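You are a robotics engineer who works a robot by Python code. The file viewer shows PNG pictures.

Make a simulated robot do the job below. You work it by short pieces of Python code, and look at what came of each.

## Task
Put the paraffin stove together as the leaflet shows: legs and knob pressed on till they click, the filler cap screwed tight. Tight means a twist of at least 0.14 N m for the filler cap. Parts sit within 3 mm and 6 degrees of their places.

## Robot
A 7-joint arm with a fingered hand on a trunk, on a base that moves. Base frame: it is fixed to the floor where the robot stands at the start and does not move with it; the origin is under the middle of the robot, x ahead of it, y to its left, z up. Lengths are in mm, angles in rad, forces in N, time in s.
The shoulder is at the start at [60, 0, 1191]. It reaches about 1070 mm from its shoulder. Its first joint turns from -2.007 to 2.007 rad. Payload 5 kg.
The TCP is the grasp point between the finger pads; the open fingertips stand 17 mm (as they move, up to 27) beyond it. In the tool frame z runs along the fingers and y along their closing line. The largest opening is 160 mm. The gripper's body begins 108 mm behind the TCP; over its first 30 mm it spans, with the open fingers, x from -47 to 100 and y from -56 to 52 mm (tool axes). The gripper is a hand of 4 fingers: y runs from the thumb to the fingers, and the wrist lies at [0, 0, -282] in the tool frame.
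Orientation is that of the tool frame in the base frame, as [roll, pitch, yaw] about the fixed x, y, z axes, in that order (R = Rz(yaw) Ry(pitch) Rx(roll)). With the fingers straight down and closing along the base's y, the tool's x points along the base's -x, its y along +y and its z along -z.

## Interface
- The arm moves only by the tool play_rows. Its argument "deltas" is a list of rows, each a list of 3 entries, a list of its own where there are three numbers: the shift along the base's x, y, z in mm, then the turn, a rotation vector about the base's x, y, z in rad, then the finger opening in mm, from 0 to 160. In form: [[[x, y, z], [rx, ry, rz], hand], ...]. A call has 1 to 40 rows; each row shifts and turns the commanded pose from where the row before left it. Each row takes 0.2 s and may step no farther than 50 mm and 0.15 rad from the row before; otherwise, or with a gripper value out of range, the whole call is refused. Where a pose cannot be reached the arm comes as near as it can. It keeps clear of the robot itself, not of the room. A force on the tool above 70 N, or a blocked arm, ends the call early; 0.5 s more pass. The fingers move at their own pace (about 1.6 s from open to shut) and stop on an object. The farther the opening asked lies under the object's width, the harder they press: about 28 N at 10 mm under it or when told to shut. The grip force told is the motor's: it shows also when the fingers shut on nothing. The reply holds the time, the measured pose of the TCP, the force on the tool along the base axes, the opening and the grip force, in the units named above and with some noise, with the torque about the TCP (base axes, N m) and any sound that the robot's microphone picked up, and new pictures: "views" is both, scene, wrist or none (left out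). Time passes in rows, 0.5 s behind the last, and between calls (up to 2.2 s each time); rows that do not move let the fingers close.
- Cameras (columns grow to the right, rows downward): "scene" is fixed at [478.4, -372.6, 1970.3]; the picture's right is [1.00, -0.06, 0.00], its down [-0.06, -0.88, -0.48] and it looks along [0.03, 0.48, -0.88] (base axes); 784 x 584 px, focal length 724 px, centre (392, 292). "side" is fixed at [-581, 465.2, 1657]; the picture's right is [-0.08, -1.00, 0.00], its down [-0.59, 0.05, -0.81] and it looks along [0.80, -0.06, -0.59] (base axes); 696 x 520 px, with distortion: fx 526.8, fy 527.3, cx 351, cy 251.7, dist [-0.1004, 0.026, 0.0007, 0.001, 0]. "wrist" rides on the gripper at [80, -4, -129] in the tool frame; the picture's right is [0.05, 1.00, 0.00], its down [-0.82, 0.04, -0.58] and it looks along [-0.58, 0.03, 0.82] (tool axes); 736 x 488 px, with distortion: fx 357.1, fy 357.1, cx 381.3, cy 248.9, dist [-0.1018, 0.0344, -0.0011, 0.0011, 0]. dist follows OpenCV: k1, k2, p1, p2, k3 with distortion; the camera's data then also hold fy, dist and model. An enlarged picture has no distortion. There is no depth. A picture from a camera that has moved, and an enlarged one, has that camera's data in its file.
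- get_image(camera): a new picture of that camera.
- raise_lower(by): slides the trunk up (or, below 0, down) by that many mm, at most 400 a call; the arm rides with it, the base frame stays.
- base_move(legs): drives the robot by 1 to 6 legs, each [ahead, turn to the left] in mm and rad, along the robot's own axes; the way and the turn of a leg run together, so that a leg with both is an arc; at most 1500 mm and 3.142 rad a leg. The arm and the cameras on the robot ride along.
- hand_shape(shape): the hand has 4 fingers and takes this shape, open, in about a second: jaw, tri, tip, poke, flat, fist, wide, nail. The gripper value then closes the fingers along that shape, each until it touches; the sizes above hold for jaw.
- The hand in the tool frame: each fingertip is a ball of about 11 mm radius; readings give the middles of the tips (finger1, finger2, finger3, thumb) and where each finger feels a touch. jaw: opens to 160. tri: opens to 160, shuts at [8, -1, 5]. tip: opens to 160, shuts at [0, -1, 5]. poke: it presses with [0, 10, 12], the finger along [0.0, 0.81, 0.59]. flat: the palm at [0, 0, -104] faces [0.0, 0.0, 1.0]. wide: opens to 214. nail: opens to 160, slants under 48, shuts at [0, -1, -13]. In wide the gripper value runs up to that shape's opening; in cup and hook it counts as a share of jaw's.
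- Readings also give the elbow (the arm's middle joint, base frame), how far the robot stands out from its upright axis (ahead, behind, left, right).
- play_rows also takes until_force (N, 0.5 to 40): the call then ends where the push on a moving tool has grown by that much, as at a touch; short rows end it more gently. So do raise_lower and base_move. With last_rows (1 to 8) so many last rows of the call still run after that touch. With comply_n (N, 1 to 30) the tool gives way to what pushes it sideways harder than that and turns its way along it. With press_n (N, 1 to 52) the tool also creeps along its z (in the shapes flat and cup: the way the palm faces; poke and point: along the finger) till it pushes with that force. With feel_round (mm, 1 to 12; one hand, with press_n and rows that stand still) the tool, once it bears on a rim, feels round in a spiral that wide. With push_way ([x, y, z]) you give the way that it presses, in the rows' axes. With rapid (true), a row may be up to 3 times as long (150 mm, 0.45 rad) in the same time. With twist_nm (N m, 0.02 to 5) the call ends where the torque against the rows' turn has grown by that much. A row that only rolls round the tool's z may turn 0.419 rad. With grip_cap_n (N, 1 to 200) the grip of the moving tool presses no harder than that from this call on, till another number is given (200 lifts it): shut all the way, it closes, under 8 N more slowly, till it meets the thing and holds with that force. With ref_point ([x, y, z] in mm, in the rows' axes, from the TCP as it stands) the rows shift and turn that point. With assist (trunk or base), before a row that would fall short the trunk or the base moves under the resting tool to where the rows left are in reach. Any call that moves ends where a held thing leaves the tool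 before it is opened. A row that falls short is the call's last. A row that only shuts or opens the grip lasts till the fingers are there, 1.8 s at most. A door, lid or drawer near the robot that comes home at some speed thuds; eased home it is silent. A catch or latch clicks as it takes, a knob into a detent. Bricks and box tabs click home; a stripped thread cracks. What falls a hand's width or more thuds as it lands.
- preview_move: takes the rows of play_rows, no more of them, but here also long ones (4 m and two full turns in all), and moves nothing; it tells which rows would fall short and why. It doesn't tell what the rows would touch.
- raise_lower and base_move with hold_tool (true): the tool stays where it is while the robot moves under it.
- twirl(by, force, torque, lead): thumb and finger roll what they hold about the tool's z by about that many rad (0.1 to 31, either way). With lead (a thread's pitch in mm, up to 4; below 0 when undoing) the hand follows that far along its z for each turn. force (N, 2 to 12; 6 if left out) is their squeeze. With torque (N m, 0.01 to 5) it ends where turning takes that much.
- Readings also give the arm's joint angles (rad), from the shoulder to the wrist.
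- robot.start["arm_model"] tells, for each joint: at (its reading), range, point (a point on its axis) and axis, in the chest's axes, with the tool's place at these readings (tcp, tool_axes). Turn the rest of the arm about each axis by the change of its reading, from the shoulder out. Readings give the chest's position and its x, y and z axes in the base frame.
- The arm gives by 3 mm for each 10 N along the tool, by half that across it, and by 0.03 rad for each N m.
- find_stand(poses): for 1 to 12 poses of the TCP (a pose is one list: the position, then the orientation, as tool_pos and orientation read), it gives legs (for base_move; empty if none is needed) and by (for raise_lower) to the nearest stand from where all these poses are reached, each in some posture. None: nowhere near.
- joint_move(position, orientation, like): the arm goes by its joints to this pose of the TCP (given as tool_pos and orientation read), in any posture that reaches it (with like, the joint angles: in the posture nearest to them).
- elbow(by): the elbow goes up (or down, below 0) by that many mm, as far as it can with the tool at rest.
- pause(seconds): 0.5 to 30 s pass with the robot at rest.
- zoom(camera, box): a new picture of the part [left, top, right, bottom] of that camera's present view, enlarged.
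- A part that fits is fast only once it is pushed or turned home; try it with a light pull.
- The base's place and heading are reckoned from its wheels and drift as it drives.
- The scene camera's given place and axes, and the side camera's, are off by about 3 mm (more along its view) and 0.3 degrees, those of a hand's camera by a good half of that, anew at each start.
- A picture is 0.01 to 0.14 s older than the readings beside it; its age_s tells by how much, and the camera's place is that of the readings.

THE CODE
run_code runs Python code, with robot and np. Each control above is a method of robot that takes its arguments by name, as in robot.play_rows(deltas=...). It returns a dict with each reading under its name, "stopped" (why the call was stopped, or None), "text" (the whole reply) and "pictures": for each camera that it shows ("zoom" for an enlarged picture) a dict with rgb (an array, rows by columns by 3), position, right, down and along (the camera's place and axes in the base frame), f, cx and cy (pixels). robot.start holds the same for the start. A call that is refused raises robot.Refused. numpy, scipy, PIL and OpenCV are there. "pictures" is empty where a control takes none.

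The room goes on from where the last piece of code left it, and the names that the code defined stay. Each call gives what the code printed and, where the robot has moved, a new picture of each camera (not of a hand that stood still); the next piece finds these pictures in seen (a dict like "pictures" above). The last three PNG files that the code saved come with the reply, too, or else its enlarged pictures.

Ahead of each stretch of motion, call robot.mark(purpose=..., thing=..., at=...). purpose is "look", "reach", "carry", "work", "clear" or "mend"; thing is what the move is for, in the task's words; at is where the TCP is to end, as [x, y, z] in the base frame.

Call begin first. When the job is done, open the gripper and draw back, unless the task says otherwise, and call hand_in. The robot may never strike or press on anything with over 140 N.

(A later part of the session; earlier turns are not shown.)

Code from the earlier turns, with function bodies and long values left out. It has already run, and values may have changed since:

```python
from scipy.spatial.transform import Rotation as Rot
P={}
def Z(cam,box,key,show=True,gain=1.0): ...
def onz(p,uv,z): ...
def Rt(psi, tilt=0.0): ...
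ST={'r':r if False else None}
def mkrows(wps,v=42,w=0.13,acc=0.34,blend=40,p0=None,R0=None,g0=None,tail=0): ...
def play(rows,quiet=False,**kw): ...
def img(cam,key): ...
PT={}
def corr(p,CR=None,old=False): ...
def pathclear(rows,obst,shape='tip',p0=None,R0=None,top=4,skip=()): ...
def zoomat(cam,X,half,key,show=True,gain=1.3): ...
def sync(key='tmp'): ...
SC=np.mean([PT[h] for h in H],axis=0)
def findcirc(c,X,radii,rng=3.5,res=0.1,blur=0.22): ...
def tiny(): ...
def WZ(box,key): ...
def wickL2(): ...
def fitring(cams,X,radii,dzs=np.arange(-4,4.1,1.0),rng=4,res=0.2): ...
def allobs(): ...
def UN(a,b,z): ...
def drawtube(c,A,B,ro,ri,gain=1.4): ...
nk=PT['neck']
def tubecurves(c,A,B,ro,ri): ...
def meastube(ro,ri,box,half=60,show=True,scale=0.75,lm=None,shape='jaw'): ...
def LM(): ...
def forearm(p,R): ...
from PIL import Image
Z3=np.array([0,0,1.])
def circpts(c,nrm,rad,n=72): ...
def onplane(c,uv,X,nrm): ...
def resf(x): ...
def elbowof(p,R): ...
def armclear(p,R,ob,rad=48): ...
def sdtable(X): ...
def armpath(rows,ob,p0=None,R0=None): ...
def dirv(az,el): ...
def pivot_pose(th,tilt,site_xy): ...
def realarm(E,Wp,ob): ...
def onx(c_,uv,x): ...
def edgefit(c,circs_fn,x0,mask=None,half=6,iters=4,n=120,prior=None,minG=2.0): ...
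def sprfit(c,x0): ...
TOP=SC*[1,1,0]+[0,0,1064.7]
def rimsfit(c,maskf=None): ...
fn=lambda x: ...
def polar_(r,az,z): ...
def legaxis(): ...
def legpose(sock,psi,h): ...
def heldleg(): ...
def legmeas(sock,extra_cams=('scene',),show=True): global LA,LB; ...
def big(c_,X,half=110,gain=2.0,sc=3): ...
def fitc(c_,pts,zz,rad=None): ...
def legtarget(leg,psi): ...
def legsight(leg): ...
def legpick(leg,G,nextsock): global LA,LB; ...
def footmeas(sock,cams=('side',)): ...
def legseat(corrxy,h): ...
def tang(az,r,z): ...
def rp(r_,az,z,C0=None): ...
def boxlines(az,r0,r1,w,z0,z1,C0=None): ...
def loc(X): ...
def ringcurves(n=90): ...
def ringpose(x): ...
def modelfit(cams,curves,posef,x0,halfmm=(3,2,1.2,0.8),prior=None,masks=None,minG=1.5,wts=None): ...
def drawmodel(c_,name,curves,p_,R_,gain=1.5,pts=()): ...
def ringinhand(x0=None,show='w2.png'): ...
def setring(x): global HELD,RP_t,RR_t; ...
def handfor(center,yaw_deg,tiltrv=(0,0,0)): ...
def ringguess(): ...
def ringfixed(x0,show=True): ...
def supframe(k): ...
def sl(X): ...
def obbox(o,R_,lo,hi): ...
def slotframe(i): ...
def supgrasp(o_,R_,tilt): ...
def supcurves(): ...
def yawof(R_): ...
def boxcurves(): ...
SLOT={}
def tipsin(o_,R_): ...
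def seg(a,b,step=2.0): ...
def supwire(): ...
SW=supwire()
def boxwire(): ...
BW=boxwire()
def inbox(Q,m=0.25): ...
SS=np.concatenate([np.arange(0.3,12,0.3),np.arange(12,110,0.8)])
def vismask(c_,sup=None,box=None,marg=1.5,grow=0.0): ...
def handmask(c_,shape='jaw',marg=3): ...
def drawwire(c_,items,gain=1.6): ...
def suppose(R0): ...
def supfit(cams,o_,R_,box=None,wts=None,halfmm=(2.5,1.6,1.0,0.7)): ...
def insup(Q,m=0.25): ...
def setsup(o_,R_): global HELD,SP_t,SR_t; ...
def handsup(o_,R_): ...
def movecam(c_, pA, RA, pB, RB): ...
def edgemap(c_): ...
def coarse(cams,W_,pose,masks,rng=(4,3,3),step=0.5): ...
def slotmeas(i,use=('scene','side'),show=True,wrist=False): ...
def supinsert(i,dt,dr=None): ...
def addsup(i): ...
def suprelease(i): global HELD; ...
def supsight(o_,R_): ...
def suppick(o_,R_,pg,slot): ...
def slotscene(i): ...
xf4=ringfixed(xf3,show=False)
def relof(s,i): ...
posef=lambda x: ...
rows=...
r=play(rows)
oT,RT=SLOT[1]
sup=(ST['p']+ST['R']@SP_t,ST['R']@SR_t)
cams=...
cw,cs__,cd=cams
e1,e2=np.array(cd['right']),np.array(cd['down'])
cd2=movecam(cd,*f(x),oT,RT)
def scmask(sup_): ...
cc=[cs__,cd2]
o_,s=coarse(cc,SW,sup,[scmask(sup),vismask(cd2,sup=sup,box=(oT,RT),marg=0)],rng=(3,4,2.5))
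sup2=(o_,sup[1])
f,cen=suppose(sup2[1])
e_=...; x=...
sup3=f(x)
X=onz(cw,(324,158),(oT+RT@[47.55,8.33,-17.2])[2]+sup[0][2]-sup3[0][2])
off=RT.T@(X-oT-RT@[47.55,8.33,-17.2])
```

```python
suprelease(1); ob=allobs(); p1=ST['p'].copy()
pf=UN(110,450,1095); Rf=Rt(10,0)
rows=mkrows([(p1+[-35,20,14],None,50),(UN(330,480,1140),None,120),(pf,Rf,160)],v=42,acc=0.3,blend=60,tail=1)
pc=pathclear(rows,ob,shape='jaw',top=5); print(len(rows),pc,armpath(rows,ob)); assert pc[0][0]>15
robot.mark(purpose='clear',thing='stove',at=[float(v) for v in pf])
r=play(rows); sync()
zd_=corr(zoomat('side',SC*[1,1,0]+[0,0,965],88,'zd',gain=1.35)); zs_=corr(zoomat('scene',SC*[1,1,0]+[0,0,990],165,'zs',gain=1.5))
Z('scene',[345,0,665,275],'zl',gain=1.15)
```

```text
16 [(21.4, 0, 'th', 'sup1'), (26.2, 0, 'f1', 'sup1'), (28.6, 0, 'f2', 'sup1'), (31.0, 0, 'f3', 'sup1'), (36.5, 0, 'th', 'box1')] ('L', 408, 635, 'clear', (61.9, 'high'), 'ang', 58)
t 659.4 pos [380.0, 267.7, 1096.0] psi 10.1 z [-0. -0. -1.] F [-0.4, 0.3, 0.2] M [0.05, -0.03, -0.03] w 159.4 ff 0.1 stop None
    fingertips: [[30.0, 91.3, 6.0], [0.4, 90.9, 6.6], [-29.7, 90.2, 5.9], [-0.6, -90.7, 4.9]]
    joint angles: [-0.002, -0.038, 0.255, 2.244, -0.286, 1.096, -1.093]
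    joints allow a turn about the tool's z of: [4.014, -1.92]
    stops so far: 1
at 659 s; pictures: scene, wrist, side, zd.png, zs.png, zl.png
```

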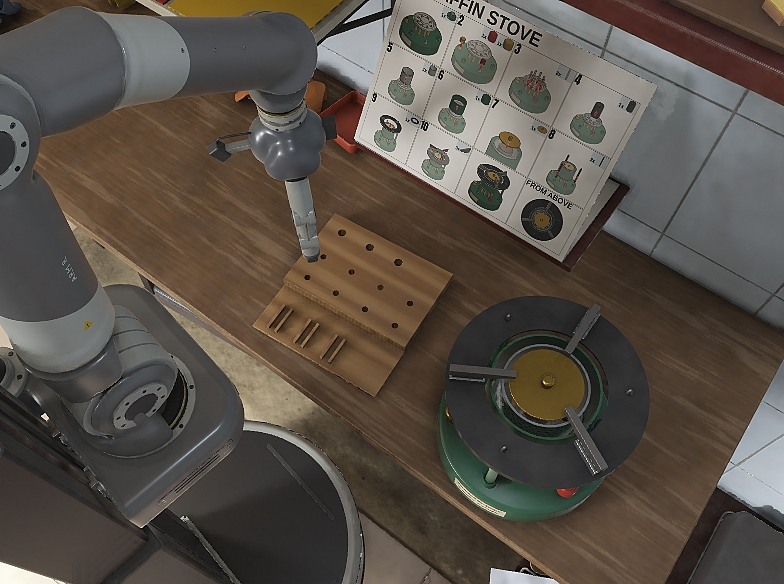

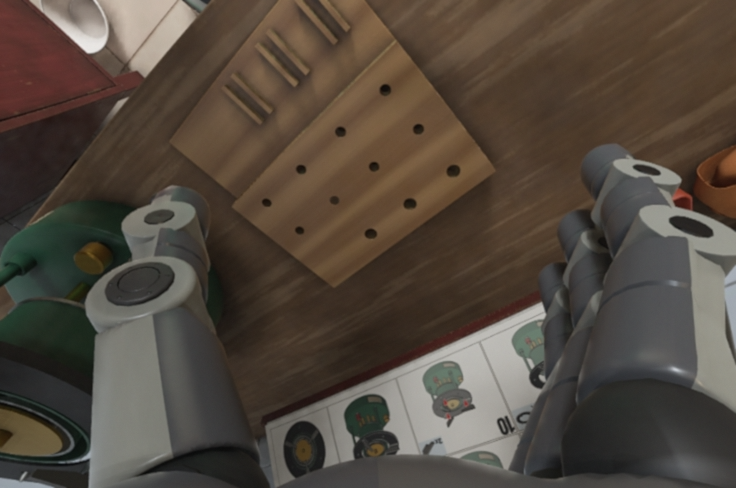

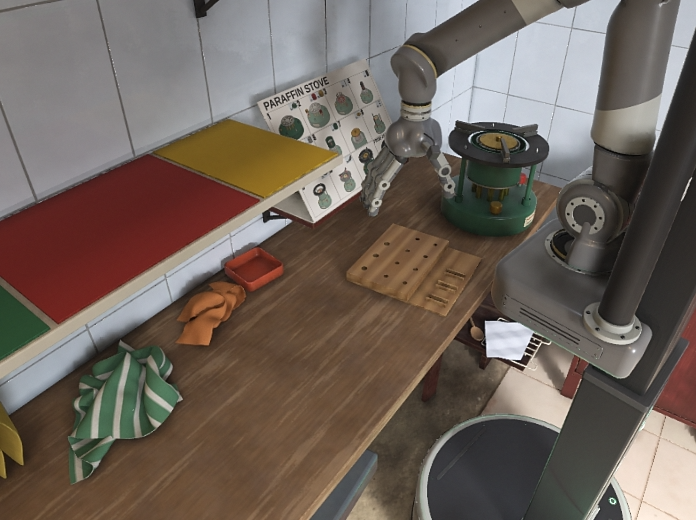

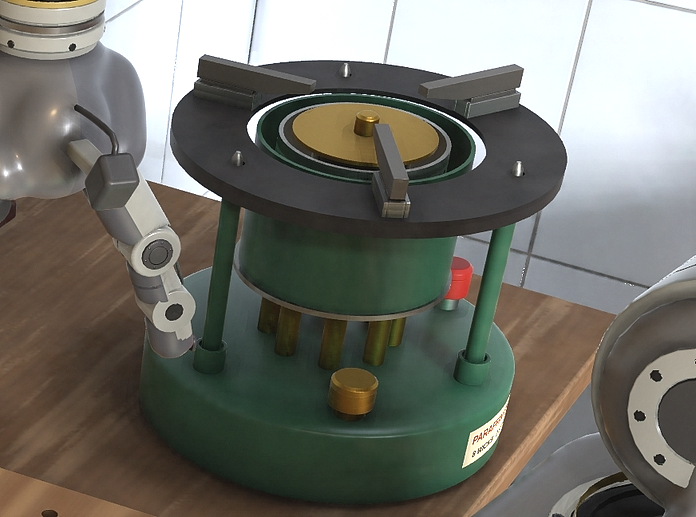

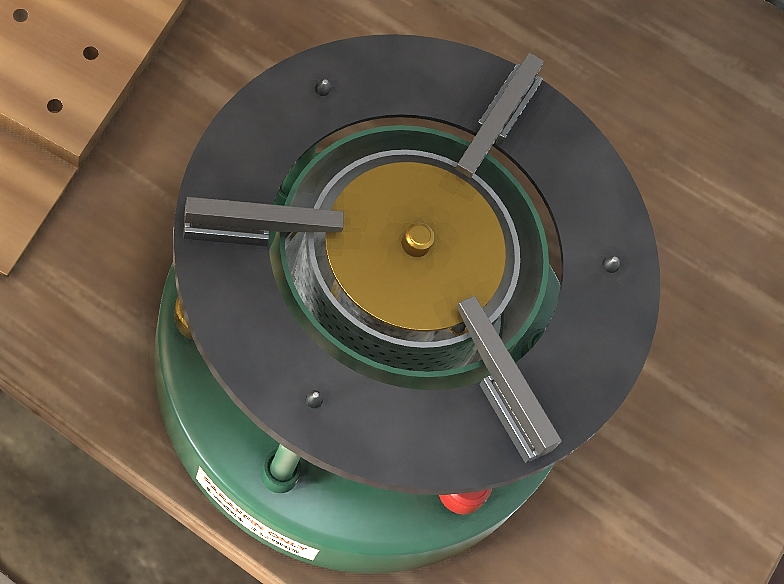

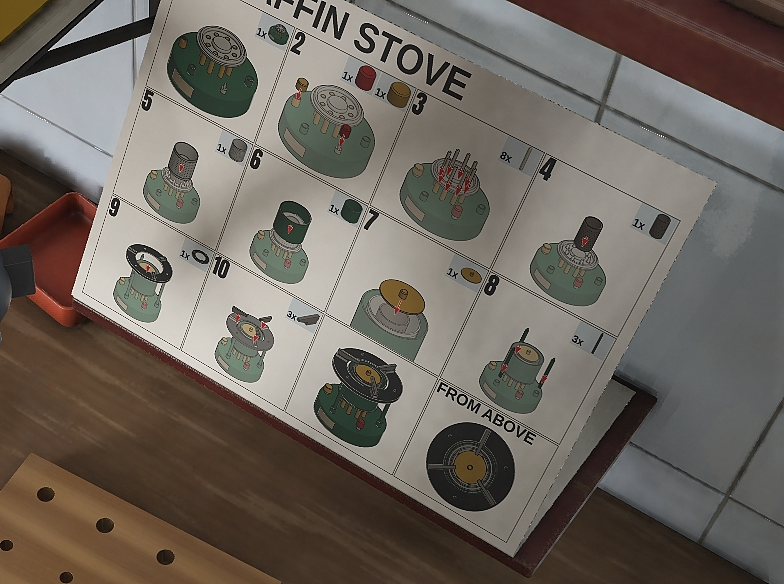

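```python
xf5=ringfixed(xf4,show=False); pR5,RR5=ringpose(xf5)
for i in range(3):
    e=RR5@dirv(120*i,0); e=e*[1,1,0]; e/=np.linalg.norm(e); oN,RN=pR5+e*130.25+Z3*28,np.stack([-e,np.cross(Z3,-e),Z3],1)
    cc=[corr(zoomat(cam,oN+RN@[40,0,-10],{'scene':42,'side':24}[cam],'z'+cam,show=False)) for cam in ('scene','side')]
    (o_,R_),e_,n_=supfit(cc,oN,RN,box=(oN,RN),halfmm=(1.8,1.2,0.8,0.6))
    print('support',i,'off',(RN.T@(o_+R_@[40,0,-7]-oN-RN@[40,0,-7])).round(2),'deg',np.degrees(Rot.from_matrix(RN.T@R_).as_rotvec()).round(2),e_,n_)
zs_=corr(zoomat('scene',TOP+[0,0,5],68,'zs',show=False)); zd_=corr(zoomat('side',TOP+[0,0,5],38,'zd',show=False))
for nm,dz,rad in (('spreader',3,[50.0]),('outer tube',0,[56,59]),('casing',0,[72,74.9])):
    X,e,sc=fitring([zs_,zd_],TOP+[0,0,dz],rad,rng=2); print(nm,(X-TOP).round(2),e,sc)
X,e,sc=fitring([zs_,zd_],TOP+[0,0,17],[6.0],rng=2); print('handle top',(X-TOP).round(2),e,sc)
zc=corr(zoomat('side',PT['neck']*[1,1,0]+[0,0,925],22,'zd',show=False)); d_,s_=findcirc(zc,nk*[1,1,0]+[0,0,933.2],[13.75],rng=3); print('cap',d_,s_)
zk=corr(zoomat('side',PT['knobtop'],22,'zd',show=False)); d_,s_=findcirc(zk,PT['knobtop'],[10.5],rng=3); print('knob',d_,s_)
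s0=P['S0']['rgb']; s1,_=img('scene','tmp'); d0=P['D0']['rgb']; d1,_=img('side','tmp2')
tiny(); Image.fromarray(np.concatenate([d0,d1['rgb']],1)).save('cmp.png')
```

```text
ring [ 703.82  -33.93 1065.47] [  0.09  -0.03 -69.51] 0.16 {(0, 'out'): 71, (0, 'in'): 76, (0, 'h0'): 15, (0, 'h1'): 15, (0, 'h2'): 15, (0, 'b0'): 16, (0, 'b1'): 14, (0, 'b2'): 17, (1, 'out'): 36, (1, 'in'): 82, (1, 'h0'): 16, (1, 'h1'): 4, (1, 'h2'): 15, (1, 'b0'): 13, (1, 'b1'): 10, (1, 'b2'): 16}
C hole top - pin tip [-0.09 -0.8  -8.15]
B hole top - pin tip [-0.23 -0.59 -7.96]
A hole top - pin tip [ 0.04 -0.62 -8.04]
support 0 off [-0.8  -0.55 -0.82] deg [-0.03 -0.13  0.18] 0.09 [126, 143]
support 1 off [ 1.15  0.06 -0.06] deg [ 0.37 -0.12  0.61] 0.1 [149, 138]
support 2 off [-0.1   0.26  0.42] deg [-0.89 -0.24  0.02] 0.11 [143, 133]
spreader [-0.62  0.05  2.84] [0.25, 0.25] [0.82, 0.83]
outer tube [-0.86  0.2   0.02] [0.25, 0.25] [0.84, 0.86]
casing [-1.11 -0.28 -0.14] [0.3, 0.3] [0.64, 0.84]
handle top [-0.45  0.39 17.21] [0.55, 0.55] [0.63, 0.5]
cap [0.  0.2 0. ] 0.7293487191200256
knob [ 0.1 -0.8  0. ] 0.45853880047798157
at 659 s; pictures: t.png, cmp.png
```

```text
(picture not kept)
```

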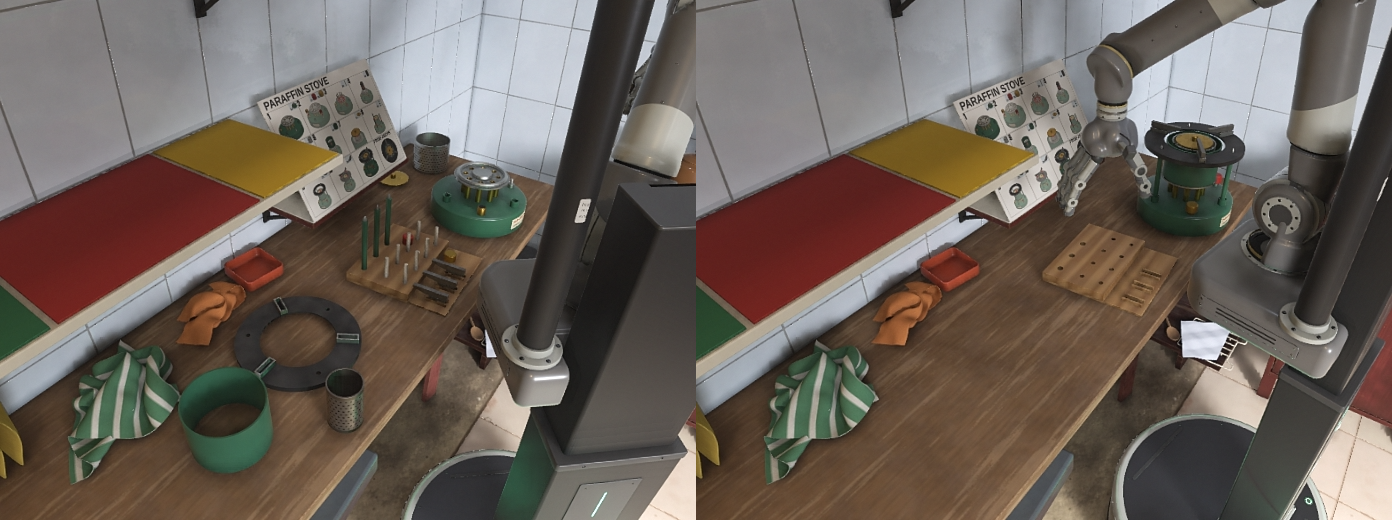

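Request:
hand_in()

```text
Handed in.
```

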